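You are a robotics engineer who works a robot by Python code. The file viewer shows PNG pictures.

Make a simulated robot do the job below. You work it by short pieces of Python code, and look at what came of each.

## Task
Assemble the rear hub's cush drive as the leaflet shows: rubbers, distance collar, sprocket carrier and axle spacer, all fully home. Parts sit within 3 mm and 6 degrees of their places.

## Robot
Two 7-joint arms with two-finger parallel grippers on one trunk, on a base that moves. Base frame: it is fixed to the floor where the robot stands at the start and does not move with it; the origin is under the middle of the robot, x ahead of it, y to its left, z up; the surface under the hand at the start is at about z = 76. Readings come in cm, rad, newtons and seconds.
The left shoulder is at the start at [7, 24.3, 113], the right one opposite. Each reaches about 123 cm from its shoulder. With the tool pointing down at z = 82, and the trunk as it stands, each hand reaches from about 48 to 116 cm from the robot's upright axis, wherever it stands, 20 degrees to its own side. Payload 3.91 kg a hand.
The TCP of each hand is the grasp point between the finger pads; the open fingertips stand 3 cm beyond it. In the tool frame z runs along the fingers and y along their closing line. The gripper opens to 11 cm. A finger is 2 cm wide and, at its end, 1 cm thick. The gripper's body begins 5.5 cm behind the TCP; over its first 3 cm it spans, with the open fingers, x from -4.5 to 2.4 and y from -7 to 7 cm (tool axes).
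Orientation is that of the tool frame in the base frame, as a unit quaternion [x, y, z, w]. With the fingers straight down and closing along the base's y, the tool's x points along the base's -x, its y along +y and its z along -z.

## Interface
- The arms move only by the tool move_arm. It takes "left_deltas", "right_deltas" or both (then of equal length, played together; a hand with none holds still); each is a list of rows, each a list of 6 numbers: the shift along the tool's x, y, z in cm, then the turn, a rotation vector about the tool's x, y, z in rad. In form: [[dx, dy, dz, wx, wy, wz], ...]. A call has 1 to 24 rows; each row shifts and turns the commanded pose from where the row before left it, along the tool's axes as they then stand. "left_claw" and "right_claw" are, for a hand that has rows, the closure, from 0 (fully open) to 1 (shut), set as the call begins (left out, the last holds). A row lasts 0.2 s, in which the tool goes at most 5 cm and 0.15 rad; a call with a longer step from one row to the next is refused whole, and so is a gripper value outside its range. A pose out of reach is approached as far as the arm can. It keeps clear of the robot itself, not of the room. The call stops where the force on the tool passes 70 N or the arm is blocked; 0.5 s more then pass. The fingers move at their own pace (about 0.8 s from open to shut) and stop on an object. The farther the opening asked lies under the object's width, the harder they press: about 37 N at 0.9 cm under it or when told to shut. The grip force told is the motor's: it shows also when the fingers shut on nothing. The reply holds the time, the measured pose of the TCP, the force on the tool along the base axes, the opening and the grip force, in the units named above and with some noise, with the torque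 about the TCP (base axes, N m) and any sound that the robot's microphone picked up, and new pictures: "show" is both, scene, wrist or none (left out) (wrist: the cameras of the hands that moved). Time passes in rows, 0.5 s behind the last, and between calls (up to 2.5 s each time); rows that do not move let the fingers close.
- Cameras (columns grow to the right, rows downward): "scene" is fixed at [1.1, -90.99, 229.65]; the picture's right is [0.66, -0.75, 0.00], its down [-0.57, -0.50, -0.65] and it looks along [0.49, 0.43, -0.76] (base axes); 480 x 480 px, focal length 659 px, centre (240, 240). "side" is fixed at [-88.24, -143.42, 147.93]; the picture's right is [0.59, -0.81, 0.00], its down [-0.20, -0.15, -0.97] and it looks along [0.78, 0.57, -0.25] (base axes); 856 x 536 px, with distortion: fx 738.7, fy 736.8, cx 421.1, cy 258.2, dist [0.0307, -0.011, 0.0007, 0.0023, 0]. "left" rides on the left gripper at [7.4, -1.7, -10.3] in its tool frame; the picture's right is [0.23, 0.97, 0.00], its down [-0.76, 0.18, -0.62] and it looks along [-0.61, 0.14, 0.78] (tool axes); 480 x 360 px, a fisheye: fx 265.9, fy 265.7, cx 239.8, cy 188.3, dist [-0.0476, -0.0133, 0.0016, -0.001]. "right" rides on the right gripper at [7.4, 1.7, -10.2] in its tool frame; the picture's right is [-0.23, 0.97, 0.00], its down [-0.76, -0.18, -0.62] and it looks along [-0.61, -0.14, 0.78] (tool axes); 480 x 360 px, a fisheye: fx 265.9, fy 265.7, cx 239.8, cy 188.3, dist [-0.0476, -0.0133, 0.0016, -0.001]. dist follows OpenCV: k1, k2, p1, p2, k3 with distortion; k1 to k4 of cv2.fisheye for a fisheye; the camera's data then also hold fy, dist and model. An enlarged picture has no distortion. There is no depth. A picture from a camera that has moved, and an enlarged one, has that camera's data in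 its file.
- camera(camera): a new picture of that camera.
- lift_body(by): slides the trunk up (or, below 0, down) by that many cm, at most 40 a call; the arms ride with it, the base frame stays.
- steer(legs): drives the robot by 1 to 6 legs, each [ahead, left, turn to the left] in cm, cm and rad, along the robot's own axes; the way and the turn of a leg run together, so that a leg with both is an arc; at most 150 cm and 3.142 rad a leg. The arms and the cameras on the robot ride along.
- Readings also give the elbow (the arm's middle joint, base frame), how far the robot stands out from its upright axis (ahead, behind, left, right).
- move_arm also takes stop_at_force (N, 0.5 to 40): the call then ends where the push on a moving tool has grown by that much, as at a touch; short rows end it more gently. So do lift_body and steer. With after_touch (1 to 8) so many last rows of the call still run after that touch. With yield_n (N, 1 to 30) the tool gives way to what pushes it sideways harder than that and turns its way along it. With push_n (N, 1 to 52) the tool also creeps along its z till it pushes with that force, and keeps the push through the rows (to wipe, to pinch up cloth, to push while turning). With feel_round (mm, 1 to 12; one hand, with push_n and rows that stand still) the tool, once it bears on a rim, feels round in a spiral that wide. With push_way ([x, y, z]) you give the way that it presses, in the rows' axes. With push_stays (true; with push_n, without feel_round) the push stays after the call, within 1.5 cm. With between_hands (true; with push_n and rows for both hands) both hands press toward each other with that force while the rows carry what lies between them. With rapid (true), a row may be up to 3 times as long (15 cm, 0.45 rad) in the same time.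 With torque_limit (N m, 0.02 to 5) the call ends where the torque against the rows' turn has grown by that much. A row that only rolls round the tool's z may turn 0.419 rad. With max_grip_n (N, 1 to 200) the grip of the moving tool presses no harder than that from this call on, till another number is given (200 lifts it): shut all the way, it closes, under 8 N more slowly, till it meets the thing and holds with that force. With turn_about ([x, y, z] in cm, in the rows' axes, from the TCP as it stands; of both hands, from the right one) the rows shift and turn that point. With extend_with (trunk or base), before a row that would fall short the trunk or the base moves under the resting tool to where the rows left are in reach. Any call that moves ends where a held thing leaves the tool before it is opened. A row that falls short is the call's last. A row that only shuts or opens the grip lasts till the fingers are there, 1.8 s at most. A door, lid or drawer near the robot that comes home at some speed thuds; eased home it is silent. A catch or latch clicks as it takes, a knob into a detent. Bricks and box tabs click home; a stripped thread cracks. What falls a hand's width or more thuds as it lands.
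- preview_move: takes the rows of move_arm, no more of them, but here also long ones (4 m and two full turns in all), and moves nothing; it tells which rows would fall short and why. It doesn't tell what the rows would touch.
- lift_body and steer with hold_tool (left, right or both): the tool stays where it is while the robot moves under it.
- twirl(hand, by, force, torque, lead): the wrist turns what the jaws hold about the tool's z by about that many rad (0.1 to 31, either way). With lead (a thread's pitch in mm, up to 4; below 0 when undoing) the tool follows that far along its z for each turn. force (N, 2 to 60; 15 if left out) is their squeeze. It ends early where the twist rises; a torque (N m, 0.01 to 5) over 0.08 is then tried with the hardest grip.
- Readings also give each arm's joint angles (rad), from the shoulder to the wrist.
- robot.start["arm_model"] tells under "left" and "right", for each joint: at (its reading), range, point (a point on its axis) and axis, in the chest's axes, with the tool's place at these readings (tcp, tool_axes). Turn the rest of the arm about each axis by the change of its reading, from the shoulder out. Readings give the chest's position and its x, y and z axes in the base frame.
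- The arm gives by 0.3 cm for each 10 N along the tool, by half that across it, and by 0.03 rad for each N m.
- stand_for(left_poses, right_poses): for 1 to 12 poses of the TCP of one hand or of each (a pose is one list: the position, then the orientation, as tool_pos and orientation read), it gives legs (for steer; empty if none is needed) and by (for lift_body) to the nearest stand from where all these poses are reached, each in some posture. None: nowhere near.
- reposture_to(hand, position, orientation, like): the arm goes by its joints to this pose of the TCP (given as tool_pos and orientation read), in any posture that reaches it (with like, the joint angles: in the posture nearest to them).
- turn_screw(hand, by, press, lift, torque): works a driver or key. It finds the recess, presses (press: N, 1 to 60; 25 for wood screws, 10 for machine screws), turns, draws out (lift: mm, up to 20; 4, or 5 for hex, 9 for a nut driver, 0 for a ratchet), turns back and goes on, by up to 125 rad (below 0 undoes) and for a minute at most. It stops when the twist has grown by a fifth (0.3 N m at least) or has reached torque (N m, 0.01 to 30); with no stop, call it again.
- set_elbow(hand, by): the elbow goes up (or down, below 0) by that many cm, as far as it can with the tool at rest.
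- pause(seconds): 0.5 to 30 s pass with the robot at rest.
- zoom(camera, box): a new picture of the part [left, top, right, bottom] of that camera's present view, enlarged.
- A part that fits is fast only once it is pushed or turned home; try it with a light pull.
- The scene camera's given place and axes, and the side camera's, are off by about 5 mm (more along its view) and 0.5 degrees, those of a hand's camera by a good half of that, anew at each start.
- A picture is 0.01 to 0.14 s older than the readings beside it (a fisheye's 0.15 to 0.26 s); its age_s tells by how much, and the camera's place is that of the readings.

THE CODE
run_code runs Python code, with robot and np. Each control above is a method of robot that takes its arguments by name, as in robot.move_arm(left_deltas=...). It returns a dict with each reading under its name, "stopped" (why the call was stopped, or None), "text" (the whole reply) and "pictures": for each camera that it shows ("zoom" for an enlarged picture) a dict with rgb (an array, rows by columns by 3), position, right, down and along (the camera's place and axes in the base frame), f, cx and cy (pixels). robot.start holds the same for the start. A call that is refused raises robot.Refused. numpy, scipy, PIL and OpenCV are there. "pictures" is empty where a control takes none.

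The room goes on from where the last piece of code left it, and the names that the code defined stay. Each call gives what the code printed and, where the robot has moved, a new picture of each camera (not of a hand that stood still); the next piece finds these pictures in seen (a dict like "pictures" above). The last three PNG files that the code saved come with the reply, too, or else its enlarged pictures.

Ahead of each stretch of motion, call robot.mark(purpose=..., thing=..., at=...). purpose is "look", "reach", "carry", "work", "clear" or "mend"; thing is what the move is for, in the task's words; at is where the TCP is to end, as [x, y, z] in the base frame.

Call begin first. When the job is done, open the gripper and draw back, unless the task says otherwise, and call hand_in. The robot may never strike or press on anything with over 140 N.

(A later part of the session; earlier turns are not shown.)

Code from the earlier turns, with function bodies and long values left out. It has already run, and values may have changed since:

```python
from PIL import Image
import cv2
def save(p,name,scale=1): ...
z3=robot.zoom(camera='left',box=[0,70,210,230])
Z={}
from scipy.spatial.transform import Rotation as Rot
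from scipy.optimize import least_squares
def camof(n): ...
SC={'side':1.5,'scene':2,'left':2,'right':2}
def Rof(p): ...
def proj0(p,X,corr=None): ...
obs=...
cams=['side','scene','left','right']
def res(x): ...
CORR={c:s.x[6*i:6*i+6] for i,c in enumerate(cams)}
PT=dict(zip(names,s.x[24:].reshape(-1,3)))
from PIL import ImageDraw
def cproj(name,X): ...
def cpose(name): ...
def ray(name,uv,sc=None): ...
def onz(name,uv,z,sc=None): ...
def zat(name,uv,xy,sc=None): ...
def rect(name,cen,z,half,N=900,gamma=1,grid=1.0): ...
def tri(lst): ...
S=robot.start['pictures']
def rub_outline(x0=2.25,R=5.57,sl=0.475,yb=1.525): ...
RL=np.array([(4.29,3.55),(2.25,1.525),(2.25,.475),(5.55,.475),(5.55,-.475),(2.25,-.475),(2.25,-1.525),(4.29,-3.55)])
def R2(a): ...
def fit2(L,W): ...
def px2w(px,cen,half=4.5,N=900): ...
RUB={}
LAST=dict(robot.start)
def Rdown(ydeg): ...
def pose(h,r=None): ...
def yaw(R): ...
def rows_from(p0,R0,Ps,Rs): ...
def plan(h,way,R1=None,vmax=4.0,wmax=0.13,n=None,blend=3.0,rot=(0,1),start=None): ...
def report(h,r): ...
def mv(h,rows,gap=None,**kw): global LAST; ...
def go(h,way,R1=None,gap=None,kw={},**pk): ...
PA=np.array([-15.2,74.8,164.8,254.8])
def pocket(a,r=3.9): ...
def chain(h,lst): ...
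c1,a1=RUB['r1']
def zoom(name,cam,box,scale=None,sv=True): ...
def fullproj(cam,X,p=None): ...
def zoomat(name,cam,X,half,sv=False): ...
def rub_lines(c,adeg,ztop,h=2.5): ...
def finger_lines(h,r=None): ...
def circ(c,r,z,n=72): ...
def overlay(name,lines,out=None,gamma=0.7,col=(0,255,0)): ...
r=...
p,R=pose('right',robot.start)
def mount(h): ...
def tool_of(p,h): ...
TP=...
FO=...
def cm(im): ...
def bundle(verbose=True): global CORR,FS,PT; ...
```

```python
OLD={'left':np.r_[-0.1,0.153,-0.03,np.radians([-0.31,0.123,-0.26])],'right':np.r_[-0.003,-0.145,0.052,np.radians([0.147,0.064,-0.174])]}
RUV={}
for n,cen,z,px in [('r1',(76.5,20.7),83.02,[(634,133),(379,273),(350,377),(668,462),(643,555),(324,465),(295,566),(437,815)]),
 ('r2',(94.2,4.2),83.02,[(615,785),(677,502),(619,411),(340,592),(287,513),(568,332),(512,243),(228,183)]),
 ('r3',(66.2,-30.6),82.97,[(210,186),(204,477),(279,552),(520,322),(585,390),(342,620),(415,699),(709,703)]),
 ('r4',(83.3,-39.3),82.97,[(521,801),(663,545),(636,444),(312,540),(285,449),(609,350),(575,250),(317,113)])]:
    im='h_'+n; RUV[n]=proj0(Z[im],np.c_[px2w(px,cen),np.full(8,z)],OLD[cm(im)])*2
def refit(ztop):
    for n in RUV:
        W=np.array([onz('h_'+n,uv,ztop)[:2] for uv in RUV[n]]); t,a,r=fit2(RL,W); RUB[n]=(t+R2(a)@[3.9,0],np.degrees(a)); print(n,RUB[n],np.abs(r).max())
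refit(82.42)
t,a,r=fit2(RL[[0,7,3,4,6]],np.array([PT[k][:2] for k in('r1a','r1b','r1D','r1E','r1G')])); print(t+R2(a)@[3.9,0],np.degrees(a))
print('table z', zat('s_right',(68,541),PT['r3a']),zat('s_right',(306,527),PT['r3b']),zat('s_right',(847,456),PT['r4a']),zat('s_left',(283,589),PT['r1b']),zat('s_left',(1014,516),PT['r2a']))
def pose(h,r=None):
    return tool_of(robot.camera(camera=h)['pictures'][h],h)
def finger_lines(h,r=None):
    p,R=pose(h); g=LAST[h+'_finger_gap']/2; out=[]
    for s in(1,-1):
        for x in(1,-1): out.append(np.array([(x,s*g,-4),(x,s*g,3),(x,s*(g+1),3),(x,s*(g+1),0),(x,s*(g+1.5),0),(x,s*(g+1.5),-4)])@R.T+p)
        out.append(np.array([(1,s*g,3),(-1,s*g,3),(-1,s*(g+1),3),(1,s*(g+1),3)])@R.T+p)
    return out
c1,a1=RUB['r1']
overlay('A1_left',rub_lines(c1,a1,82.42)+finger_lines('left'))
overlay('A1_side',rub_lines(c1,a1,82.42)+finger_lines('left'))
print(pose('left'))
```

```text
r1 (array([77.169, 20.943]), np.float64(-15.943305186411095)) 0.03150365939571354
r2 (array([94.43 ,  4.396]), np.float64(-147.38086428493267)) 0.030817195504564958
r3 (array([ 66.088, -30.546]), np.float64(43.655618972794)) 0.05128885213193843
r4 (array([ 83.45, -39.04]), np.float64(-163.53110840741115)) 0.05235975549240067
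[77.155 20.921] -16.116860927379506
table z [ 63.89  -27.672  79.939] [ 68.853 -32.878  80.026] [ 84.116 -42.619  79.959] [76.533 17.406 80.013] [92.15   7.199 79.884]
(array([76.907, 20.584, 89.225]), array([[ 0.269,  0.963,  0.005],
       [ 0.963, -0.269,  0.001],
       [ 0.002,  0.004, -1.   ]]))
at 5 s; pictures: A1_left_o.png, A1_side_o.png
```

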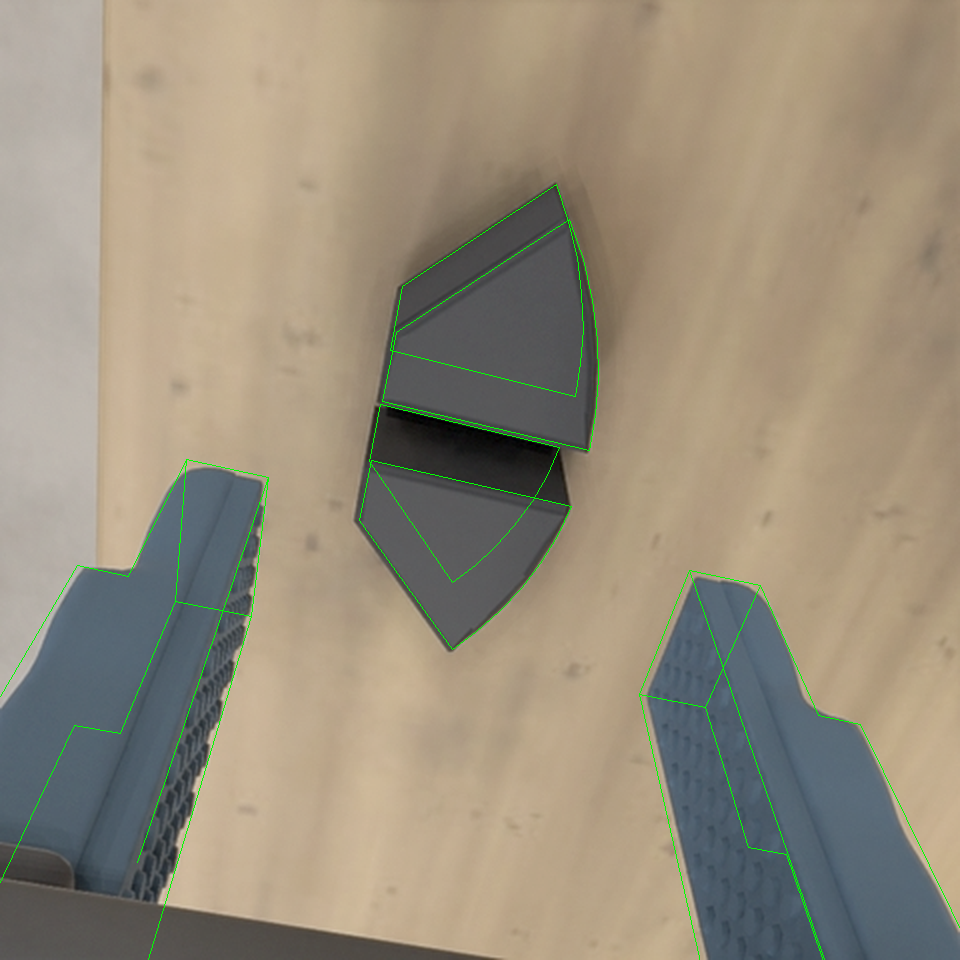

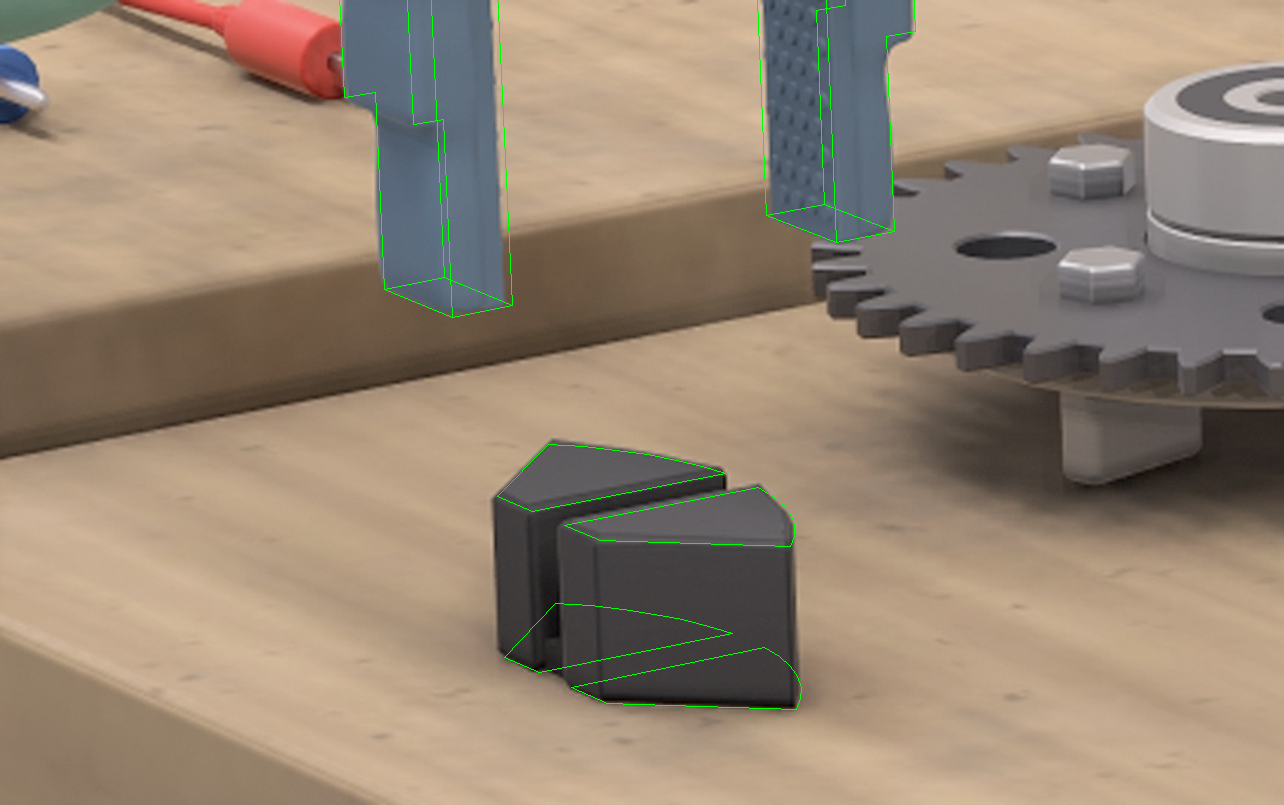

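```python
HUB=np.array([83.89,-13.775]); ZRIM=89.3; ZG=84.62
def report(h,r):
    p,R=pose(h)
    print('t',r['t'],h,'pos',p,'(read',r[h+'_tool_pos'],') yaw %.2f'%yaw(R),'ztilt',np.degrees(R[:2,2]),'F',r[h+'_contact_force'],'T',r[h+'_wrist_torque'],'gap',r[h+'_finger_gap'],'grip',r[h+'_gripper_force'],'stopped',r['stopped'])
    for l in r['text'].split('\n'):
        if not any(l.startswith(k) for k in('t:','left_','right_','trunk','robot x','stands','chest')): print('  |',l)
c1=np.array([77.15,20.93]); a1=-16.0
r=go('left',[[*c1,ZG]],Rdown(a1),n=4)
r=mv('left',[[0]*6],gap=0,max_grip_n=25)
for cam in['left','side']:
    n='A2_'+cam; zoomat(n,cam,[*c1,82.5],5.5); overlay(n,rub_lines(c1,a1,82.42)+finger_lines('left'))
```

```text
rows 4
t 5.8 left pos [77.07  20.998 84.653] (read [77.06, 20.98, 84.63] ) yaw -16.30 ztilt [-0.309 -0.083] F [-0.9, -0.3, -0.7] T [0.04, -0.03, -0.04] gap 5.5 grip 0.0 stopped None
  | left joints allow a turn about the tool's z of: [2.094, -3.84]
t 7.3 left pos [77.073 20.946 84.553] (read [77.16, 20.9, 84.77] ) yaw -16.23 ztilt [-0.511 -0.146] F [-1.0, -0.3, 1.2] T [-0.04, -0.03, 0.02] gap 3.28 grip 22.0 stopped None
  | left joints allow a turn about the tool's z of: [2.094, -3.84]
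at 7 s; pictures: scene, left, side, A2_left_o.png, A2_side_o.png
```

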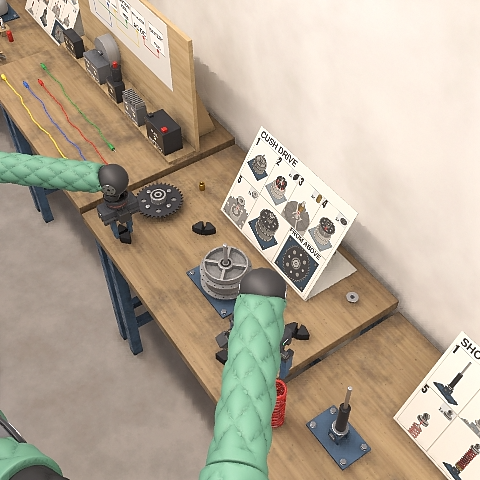

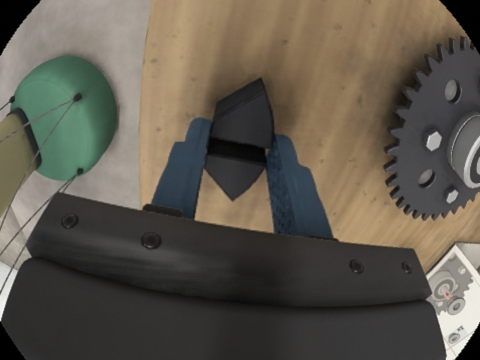

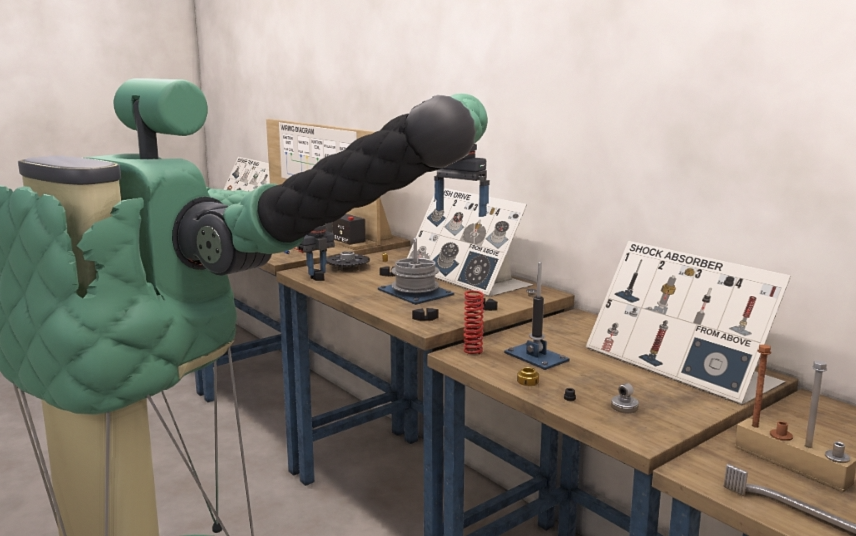

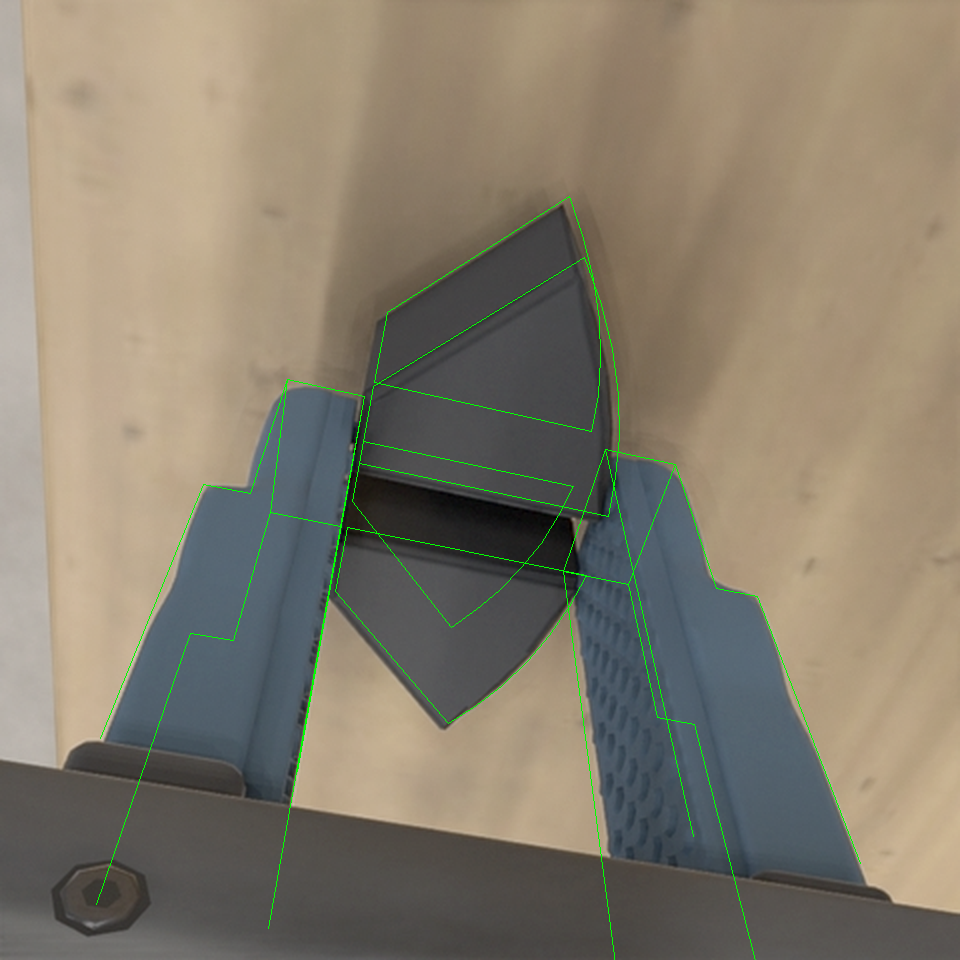

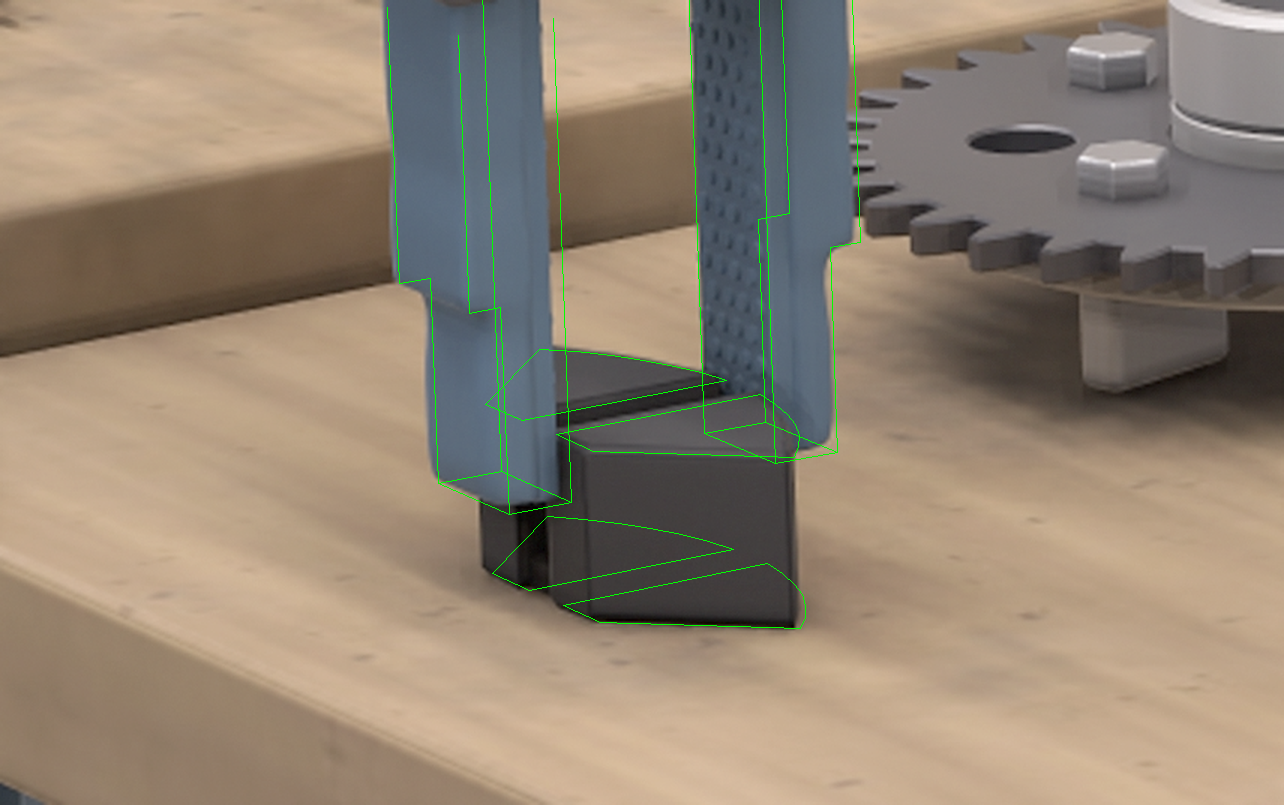

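```python
GR={'r1':pose('left')}
pk=pocket(-15.2); u=np.array([np.cos(np.radians(-15.2)),np.sin(np.radians(-15.2))]); tv=np.array([-u[1],u[0]])
robot.mark(purpose='carry',thing='first rubber',at=[*pk,92.5])
r=go('left',[[*c1,93],[*(pk+u*1.6+tv*9),96.5],[*(pk+u*0.5),95.2]],Rdown(-15.2),blend=[5,6],vmax=4.0)
def hub_lines():
    out=[circ(HUB,5.65,ZRIM),circ(HUB,6.05,ZRIM),circ(HUB,2.1,ZRIM),circ(HUB,1.5,ZRIM),circ(HUB,0.55,ZRIM),circ(HUB,0.55,96.7)]
    for a in PA+45:
        for s in(1,-1):
            W=np.array([[2.1,s*.35],[5.65,s*.35]])@R2(np.radians(a)).T+HUB; out.append(np.c_[W,[ZRIM]*2])
    return out
def held_lines(h,off=(0,0,2.15),flip=1):
    p,R=pose(h); out=[]
    for L in rub_lines(np.zeros(2),0,0):
        out.append((np.c_[L[:,1],L[:,0]*flip,-L[:,2]]+off)@R.T+p)
    return out
for cam in['left','side','scene']:
    n='A3_'+cam; zoomat(n,cam,[*(HUB+u*2),91.5],7); overlay(n,hub_lines()+held_lines('left'))
```

```text
rows 14
t 10.6 left pos [ 88.032 -15.155  95.322] (read [88.03, -15.01, 95.22] ) yaw -15.33 ztilt [0.388 0.045] F [-0.3, -0.1, -0.6] T [0.02, 0.03, -0.01] gap 3.28 grip 21.8 stopped None
  | left joints allow a turn about the tool's z of: [2.094, -3.665]
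at 11 s; pictures: scene, left, side, A3_left_o.png, A3_side_o.png, A3_scene_o.png
```

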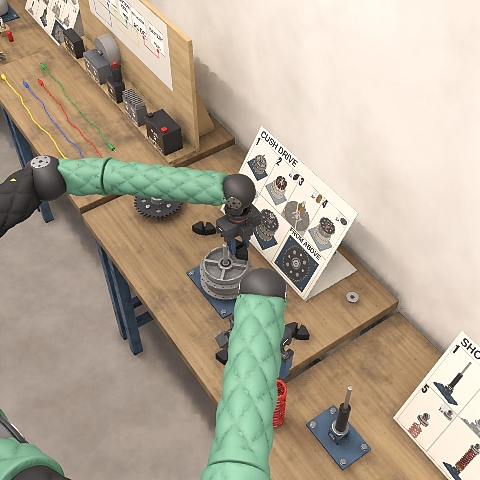

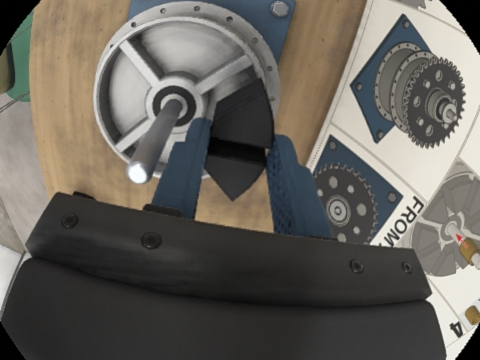

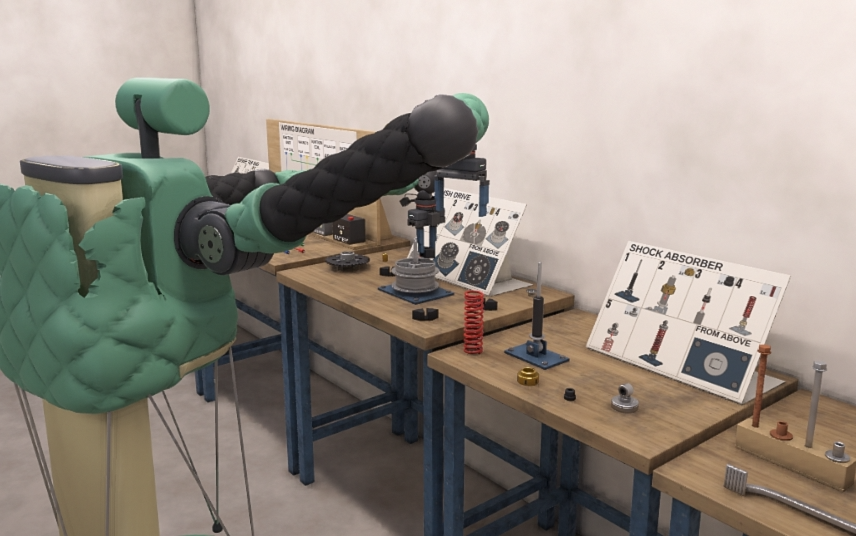

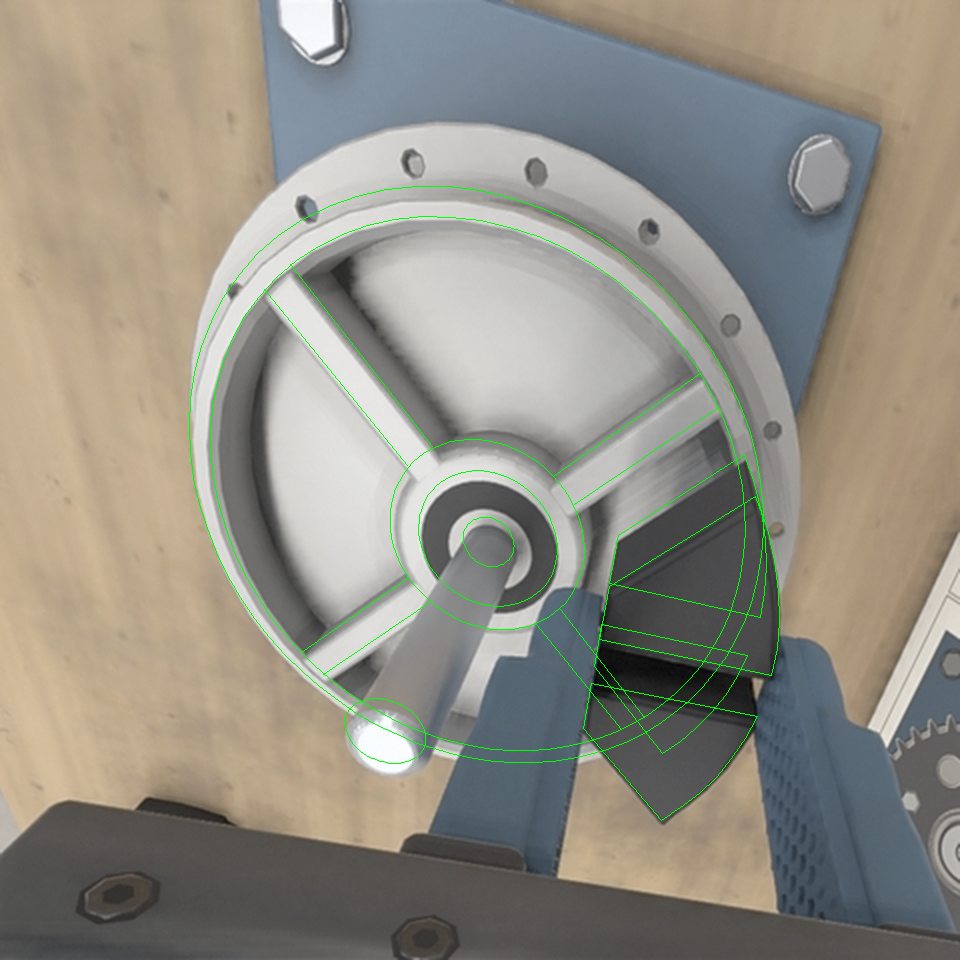

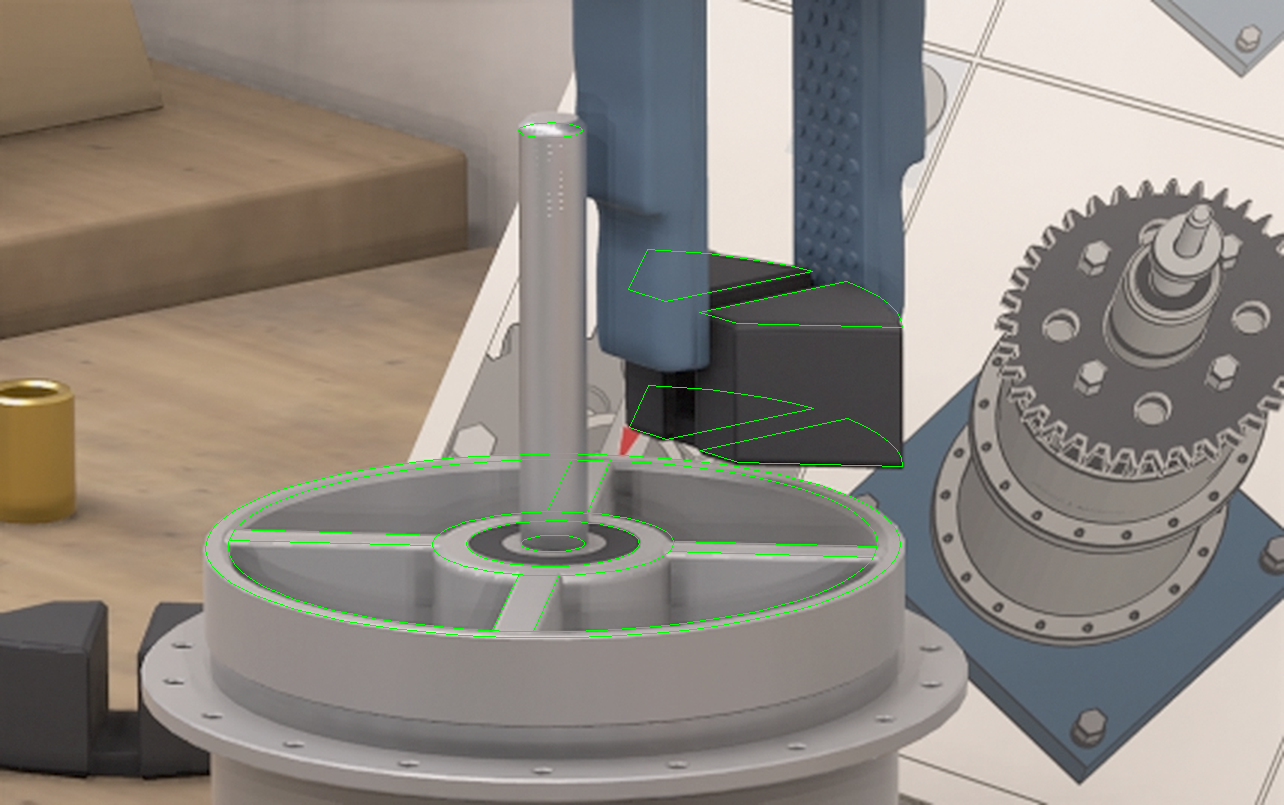

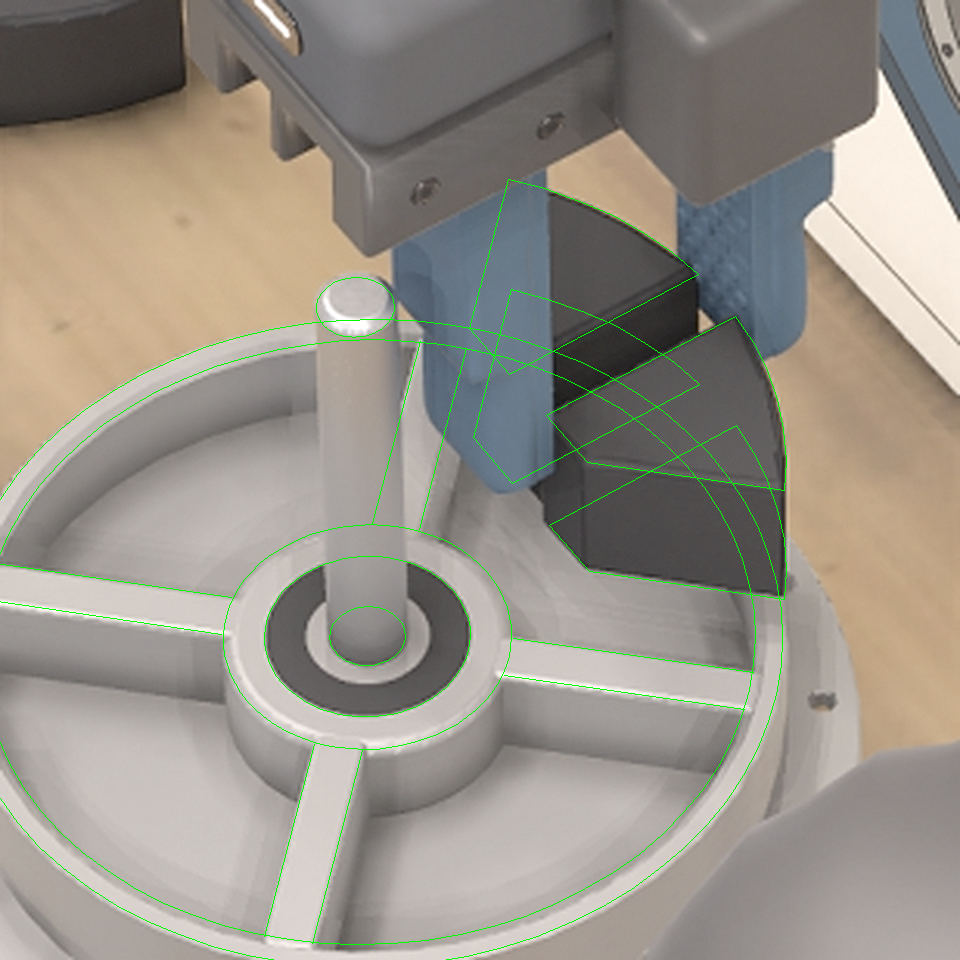

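```python
r=go('left',[[*pk,94.3]],Rdown(-15.2),n=3)
p,R=pose('left'); e=(p+R[:,2]*4.6)[:2]-pk; print('err radial,tang',e@u,e@tv)
if np.abs(e).max()<0.2:
    r=go('left',[[*pk,93.9],[*pk,92.3]],Rdown(-15.2),n=6,blend=0.2,kw=dict(stop_at_force=6))
for cam in['left','side','scene']:
    n='A4_'+cam; zoomat(n,cam,[*(HUB+u*2),91.5],6); overlay(n,held_lines('left'))
```

```text
rows 3
t 11.5 left pos [ 87.525 -14.622  94.219] (read [87.7, -14.72, 94.4] ) yaw -15.31 ztilt [-0.058 -0.22 ] F [0.0, 0.6, -0.1] T [0.01, 0.04, 0.01] gap 3.28 grip 22.3 stopped None
  | left joints allow a turn about the tool's z of: [2.094, -3.665]
err radial,tang -0.1696399799531154 0.11714595550665205
rows 6
t 12.7 left pos [ 87.719 -14.76   93.967] (read [87.76, -14.7, 93.89] ) yaw -15.24 ztilt [-0.031 -0.204] F [-0.1, -0.6, -0.4] T [-0.01, 0.0, 0.01] gap 3.28 grip 21.8 stopped stopped in row 3 (left hand): the force on the tool changed by as much as was asked; the commanded pose now lies on the row's line, as far along as the tool got
  | left joints allow a turn about the tool's z of: [2.094, -3.665]
  | stopped in row 3 (left hand): the force on the tool changed by as much as was asked; the commanded pose now lies on the row's line, as far along as the tool got
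at 13 s; pictures: scene, left, side, A4_left_o.png, A4_side_o.png, A4_scene_o.png
```

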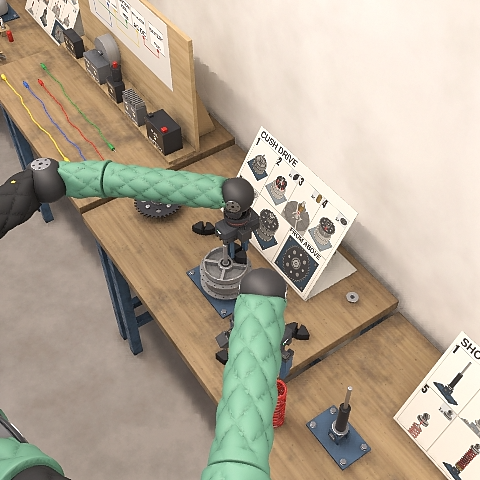

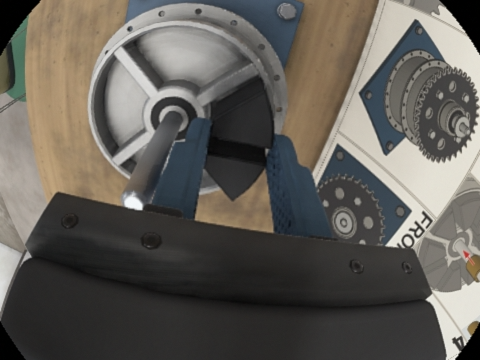

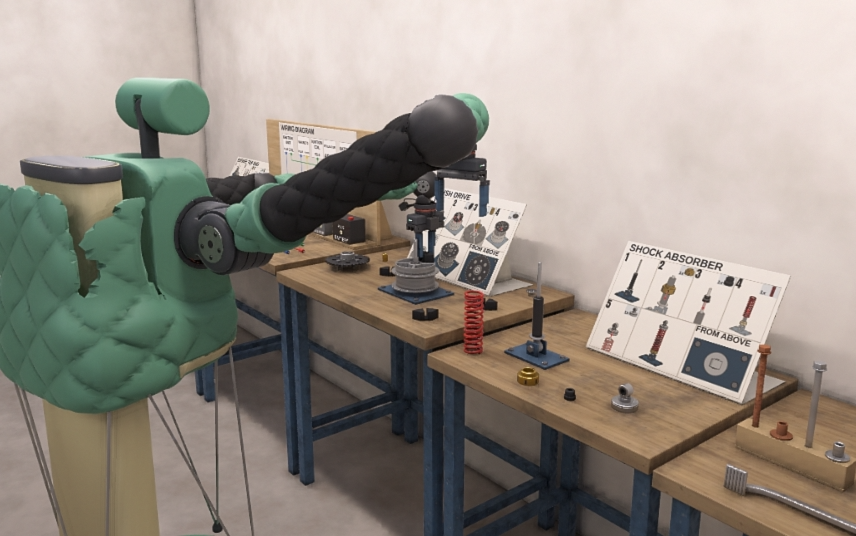

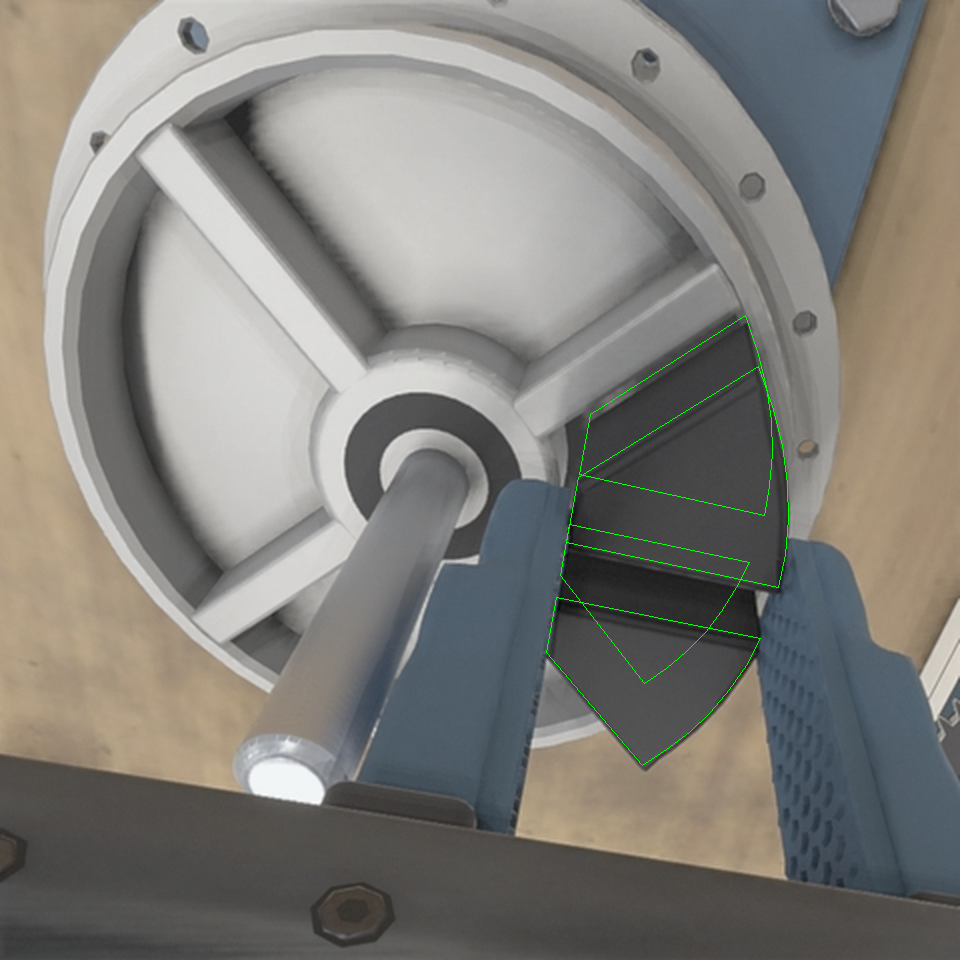

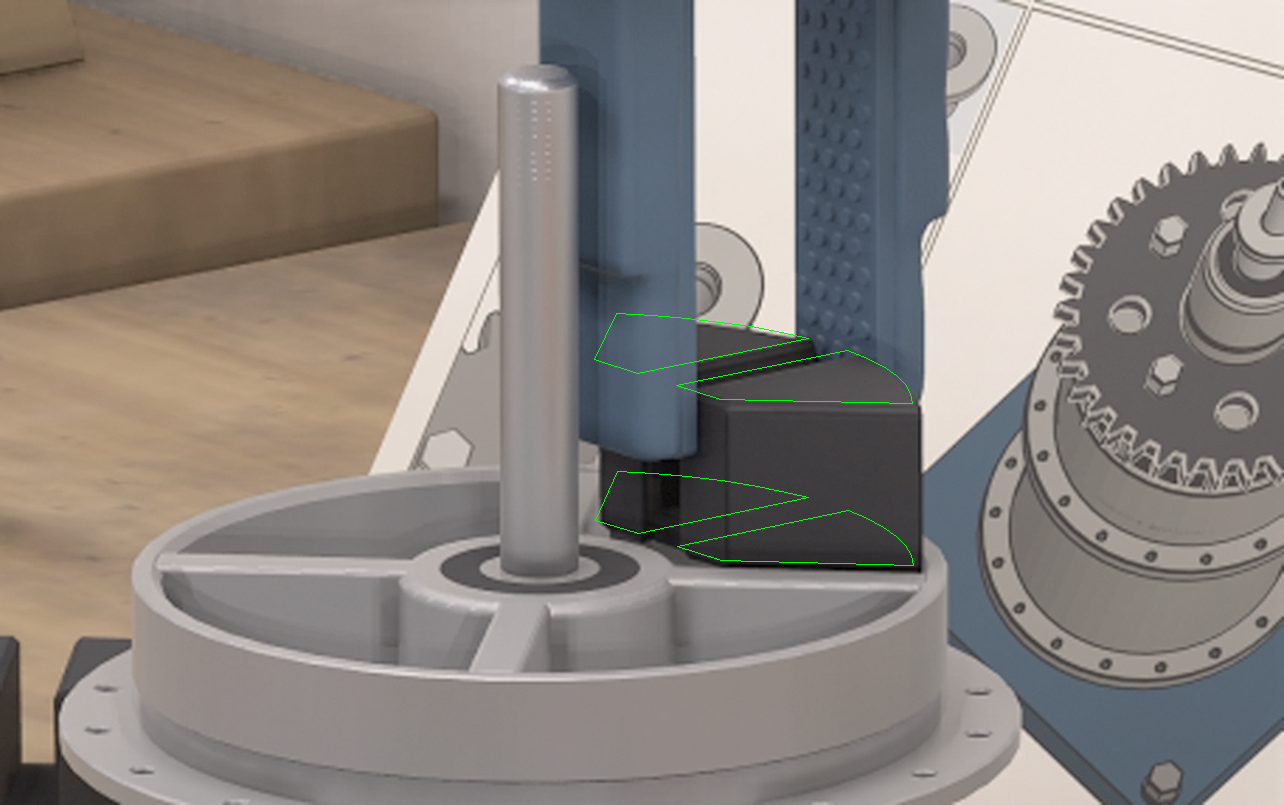

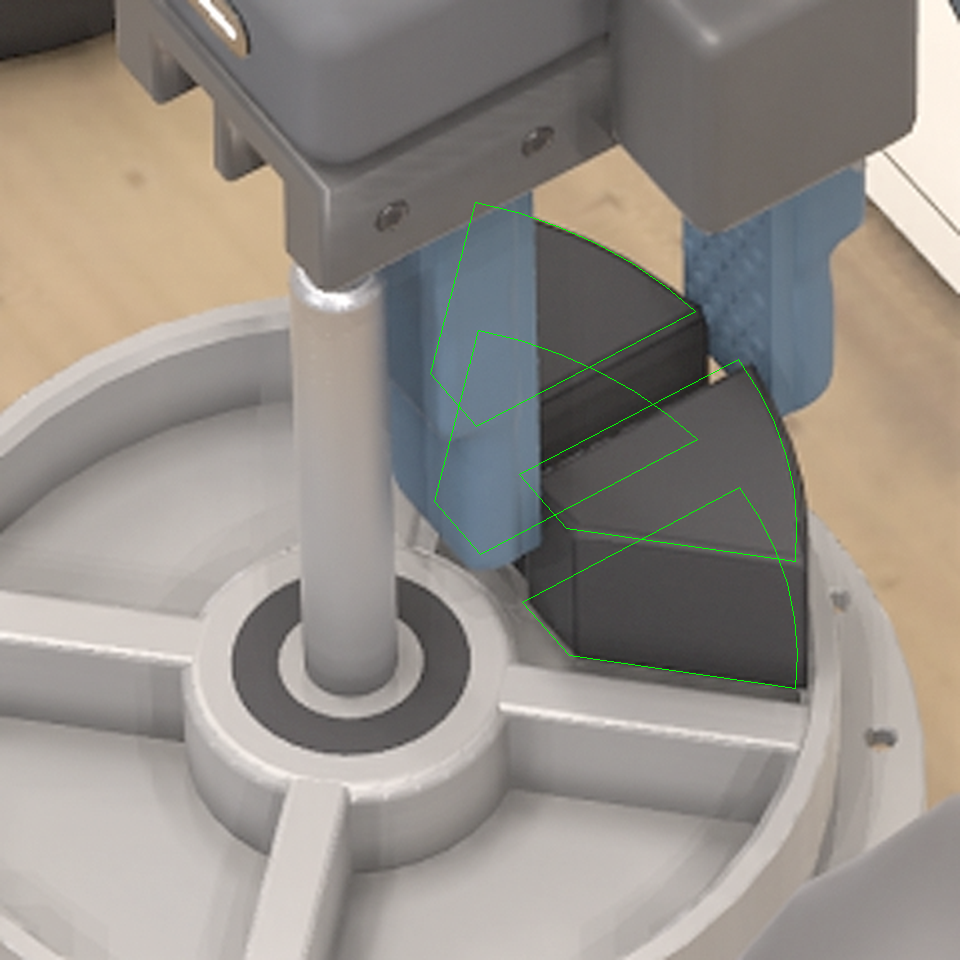

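```python
from scipy.ndimage import map_coordinates, gaussian_filter
from scipy.spatial import ConvexHull
from matplotlib.path import Path as MPath
```

```text
Traceback (most recent call last):
  File "code21", line 4, in <module>
    from matplotlib.path import Path as MPath
ModuleNotFoundError: No module named 'matplotlib'
at 13 s; pictures: none, as the robot has not moved
```

```python
def gray(name):
    p=Z[name]
    if 'g' not in p: p['g']=gaussian_filter(p['rgb'].astype(float).mean(2),0.7)
    return p['g']
def hullpoly(name,X):
    uv=cproj(name,X); return uv[ConvexHull(uv).vertices]
def inside(poly,pts,margin=0):
    c=poly.astype(np.float32).reshape(-1,1,2)
    return np.array([cv2.pointPolygonTest(c,(float(u),float(v)),True)>-margin for u,v in pts])
def finger_solids(p,R,gap):
    g=gap/2; out=[]
    for s in(1,-1):
        out.append(np.array([(x,s*(g+y),z) for x in(1,-1) for y in(0,1) for z in(0,3)])@R.T+p)
        out.append(np.array([(x,s*(g+y),z) for x in(1.1,-1.1) for y in(0,1.5) for z in(-5.5,0.1)])@R.T+p)
    out.append(np.array([(x,y,z) for x in(2.4,-2.4) for y in(6,-6) for z in(-5.5,-8)])@R.T+p)
    return out
def search(name,uv,nrm,k,pol,thr=4):
    """edge along the normal; pol=+1: brighter outward, -1 darker outward, 0 any"""
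    g=gray(name); t=np.arange(-k,k+0.01,0.25); tg=np.c_[-nrm[:,1],nrm[:,0]]; prof=0
    for o in(-1.5,0,1.5):
        P=uv[:,None,:]+nrm[:,None,:]*t[None,:,None]+o*tg[:,None,:]
        prof=prof+map_coordinates(g,[P[...,1]-0.5,P[...,0]-0.5],order=1,mode='nearest')/3
    d=np.gradient(gaussian_filter(prof,(0,2)),0.25,axis=1); d=np.abs(d) if pol==0 else d*pol
    i=np.argmax(d*np.exp(-0.5*(t/(k*1.2))**2),1); s=d[np.arange(len(uv)),i]
    H,W=g.shape
    ok=(s>thr)&(i>1)&(i<len(t)-2)&(uv[:,0]>k)&(uv[:,0]<W-k)&(uv[:,1]>k)&(uv[:,1]<H-k)
    return uv+nrm*t[i][:,None],ok
SH=dict(x0=2.22,R=5.57,yb=1.51,sl=0.475,h=2.6,ch=0.1)
def wedge_pts(sh=None):
    sh=sh or SH; out=[]
    for w in rub_outline(sh['x0'],sh['R'],sh['sl'],sh['yb']):
        s=np.sign(w[0,1]); c=sh['ch']
        wi=rub_outline(sh['x0']+c,sh['R']-c,sh['sl']+c,sh['yb']+c-c*1.414)[0]*[1,s]
        out.append(np.r_[np.c_[w,np.zeros(9)],np.c_[w,np.full(9,sh['h']-c)],np.c_[wi,np.full(9,sh['h'])]]-[3.9,0,0])
    return out
def rpose(q): return np.array(q[:3]),(Rot.from_euler('z',q[3],degrees=True)*Rot.from_euler('xy',q[4:6],degrees=True)).as_matrix()
def rub_world(q,sh=None):
    t,R=rpose(q); return [w@R.T+t for w in wedge_pts(sh)]
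def sil_samples(name,solids,occ,step=4,margin=4):
    """points on the outline of a union of convex solids: (solid, i, j, lam), uv, outward normal"""
    polys=[hullpoly(name,s) for s in solids]; op=[hullpoly(name,o) for o in occ]; out=[]
    for k,s in enumerate(solids):
        uv=cproj(name,s); v=ConvexHull(uv).vertices
        for i,j in zip(v,np.roll(v,-1)):
            d=uv[j]-uv[i]; L=np.linalg.norm(d); n=int(round(L/step))
            for lam in (np.arange(n)+.5)/max(n,1): out.append((k,i,j,lam,*(uv[i]+lam*d),d[1]/L,-d[0]/L))
    out=np.array(out); keep=np.ones(len(out),bool)
    for k,pl in enumerate(polys): keep&=~(inside(pl,out[:,4:6],margin)&(out[:,0]!=k))
    for pl in op: keep&=~inside(pl,out[:,4:6],margin)
    return out[keep]
def fit_sil(ims,model,q0,sig,occ,pol=1,ks=(8,4,3),show=None,thr=3):
    q=np.array(q0,float); sig=np.array(sig,float)
    for k in ks:
        D=[]
        for im in ims:
            sm=sil_samples(im,model(q),occ.get(im,[]) if isinstance(occ,dict) else occ,margin=k*0.6+2)
            e,ok=search(im,sm[:,4:6],sm[:,6:8],k,pol,thr); D.append((im,sm[ok],e[ok]))
        def res(x):
            so=np.array(model(x)); r=[]
            for im,sm,e in D:
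                ki,i,j=sm[:,:3].astype(int).T; a=cproj(im,so[ki,i]); b=cproj(im,so[ki,j]); d=b-a; d/=np.linalg.norm(d,axis=1)[:,None]
                r.append(((e-a)[:,0]*d[:,1]-(e-a)[:,1]*d[:,0])/0.5)
            return np.r_[np.concatenate(r),(x-q0)/sig*3]
        s=least_squares(res,q,loss='cauchy',x_scale=sig); q=s.x
    r=s.fun[:-len(q)]*0.5
    print('fit',q,'n',[len(d[1]) for d in D],'med res px %.2f'%np.median(np.abs(r)))
    if show:
        for im,sm,e in D:
            overlay(im,[np.r_[s_[v],s_[v[:1]]] for s_ in model(q) for v in [ConvexHull(cproj(im,s_)).vertices]])
            I=Image.open(im+'_o.png'); d=ImageDraw.Draw(I); sc=SC[cm(im)]
            for u_,v_ in e*sc: d.ellipse([u_-1.5,v_-1.5,u_+1.5,v_+1.5],fill=(255,0,0))
            I.save(im+'_o.png')
    return q
# shape calibration on the rubber lying free
fs=finger_solids(*TP['A1'])
q=fit_sil(['A1_left','A1_side','A1_scene','h_r1'],lambda q:rub_world(q[:6],dict(x0=q[6],R=5.57,yb=q[7],sl=q[8],h=q[9],ch=q[10])),[77.15,20.93,79.95,-16,0,0,2.22,1.51,.475,2.6,.1],[.3,.3,.3,2,.01,.01,.1,.1,.1,.1,.05],{'A1_left':fs,'A1_side':fs,'A1_scene':fs},show=True)
```

```text
fit [ 77.197  20.967  79.928 -16.43   -0.     -0.      2.156   1.508   0.5     2.551   0.09 ] n [165, 165, 175, 193] med res px 0.48
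at 13 s; pictures: A1_side_o.png, A1_scene_o.png, h_r1_o.png
```

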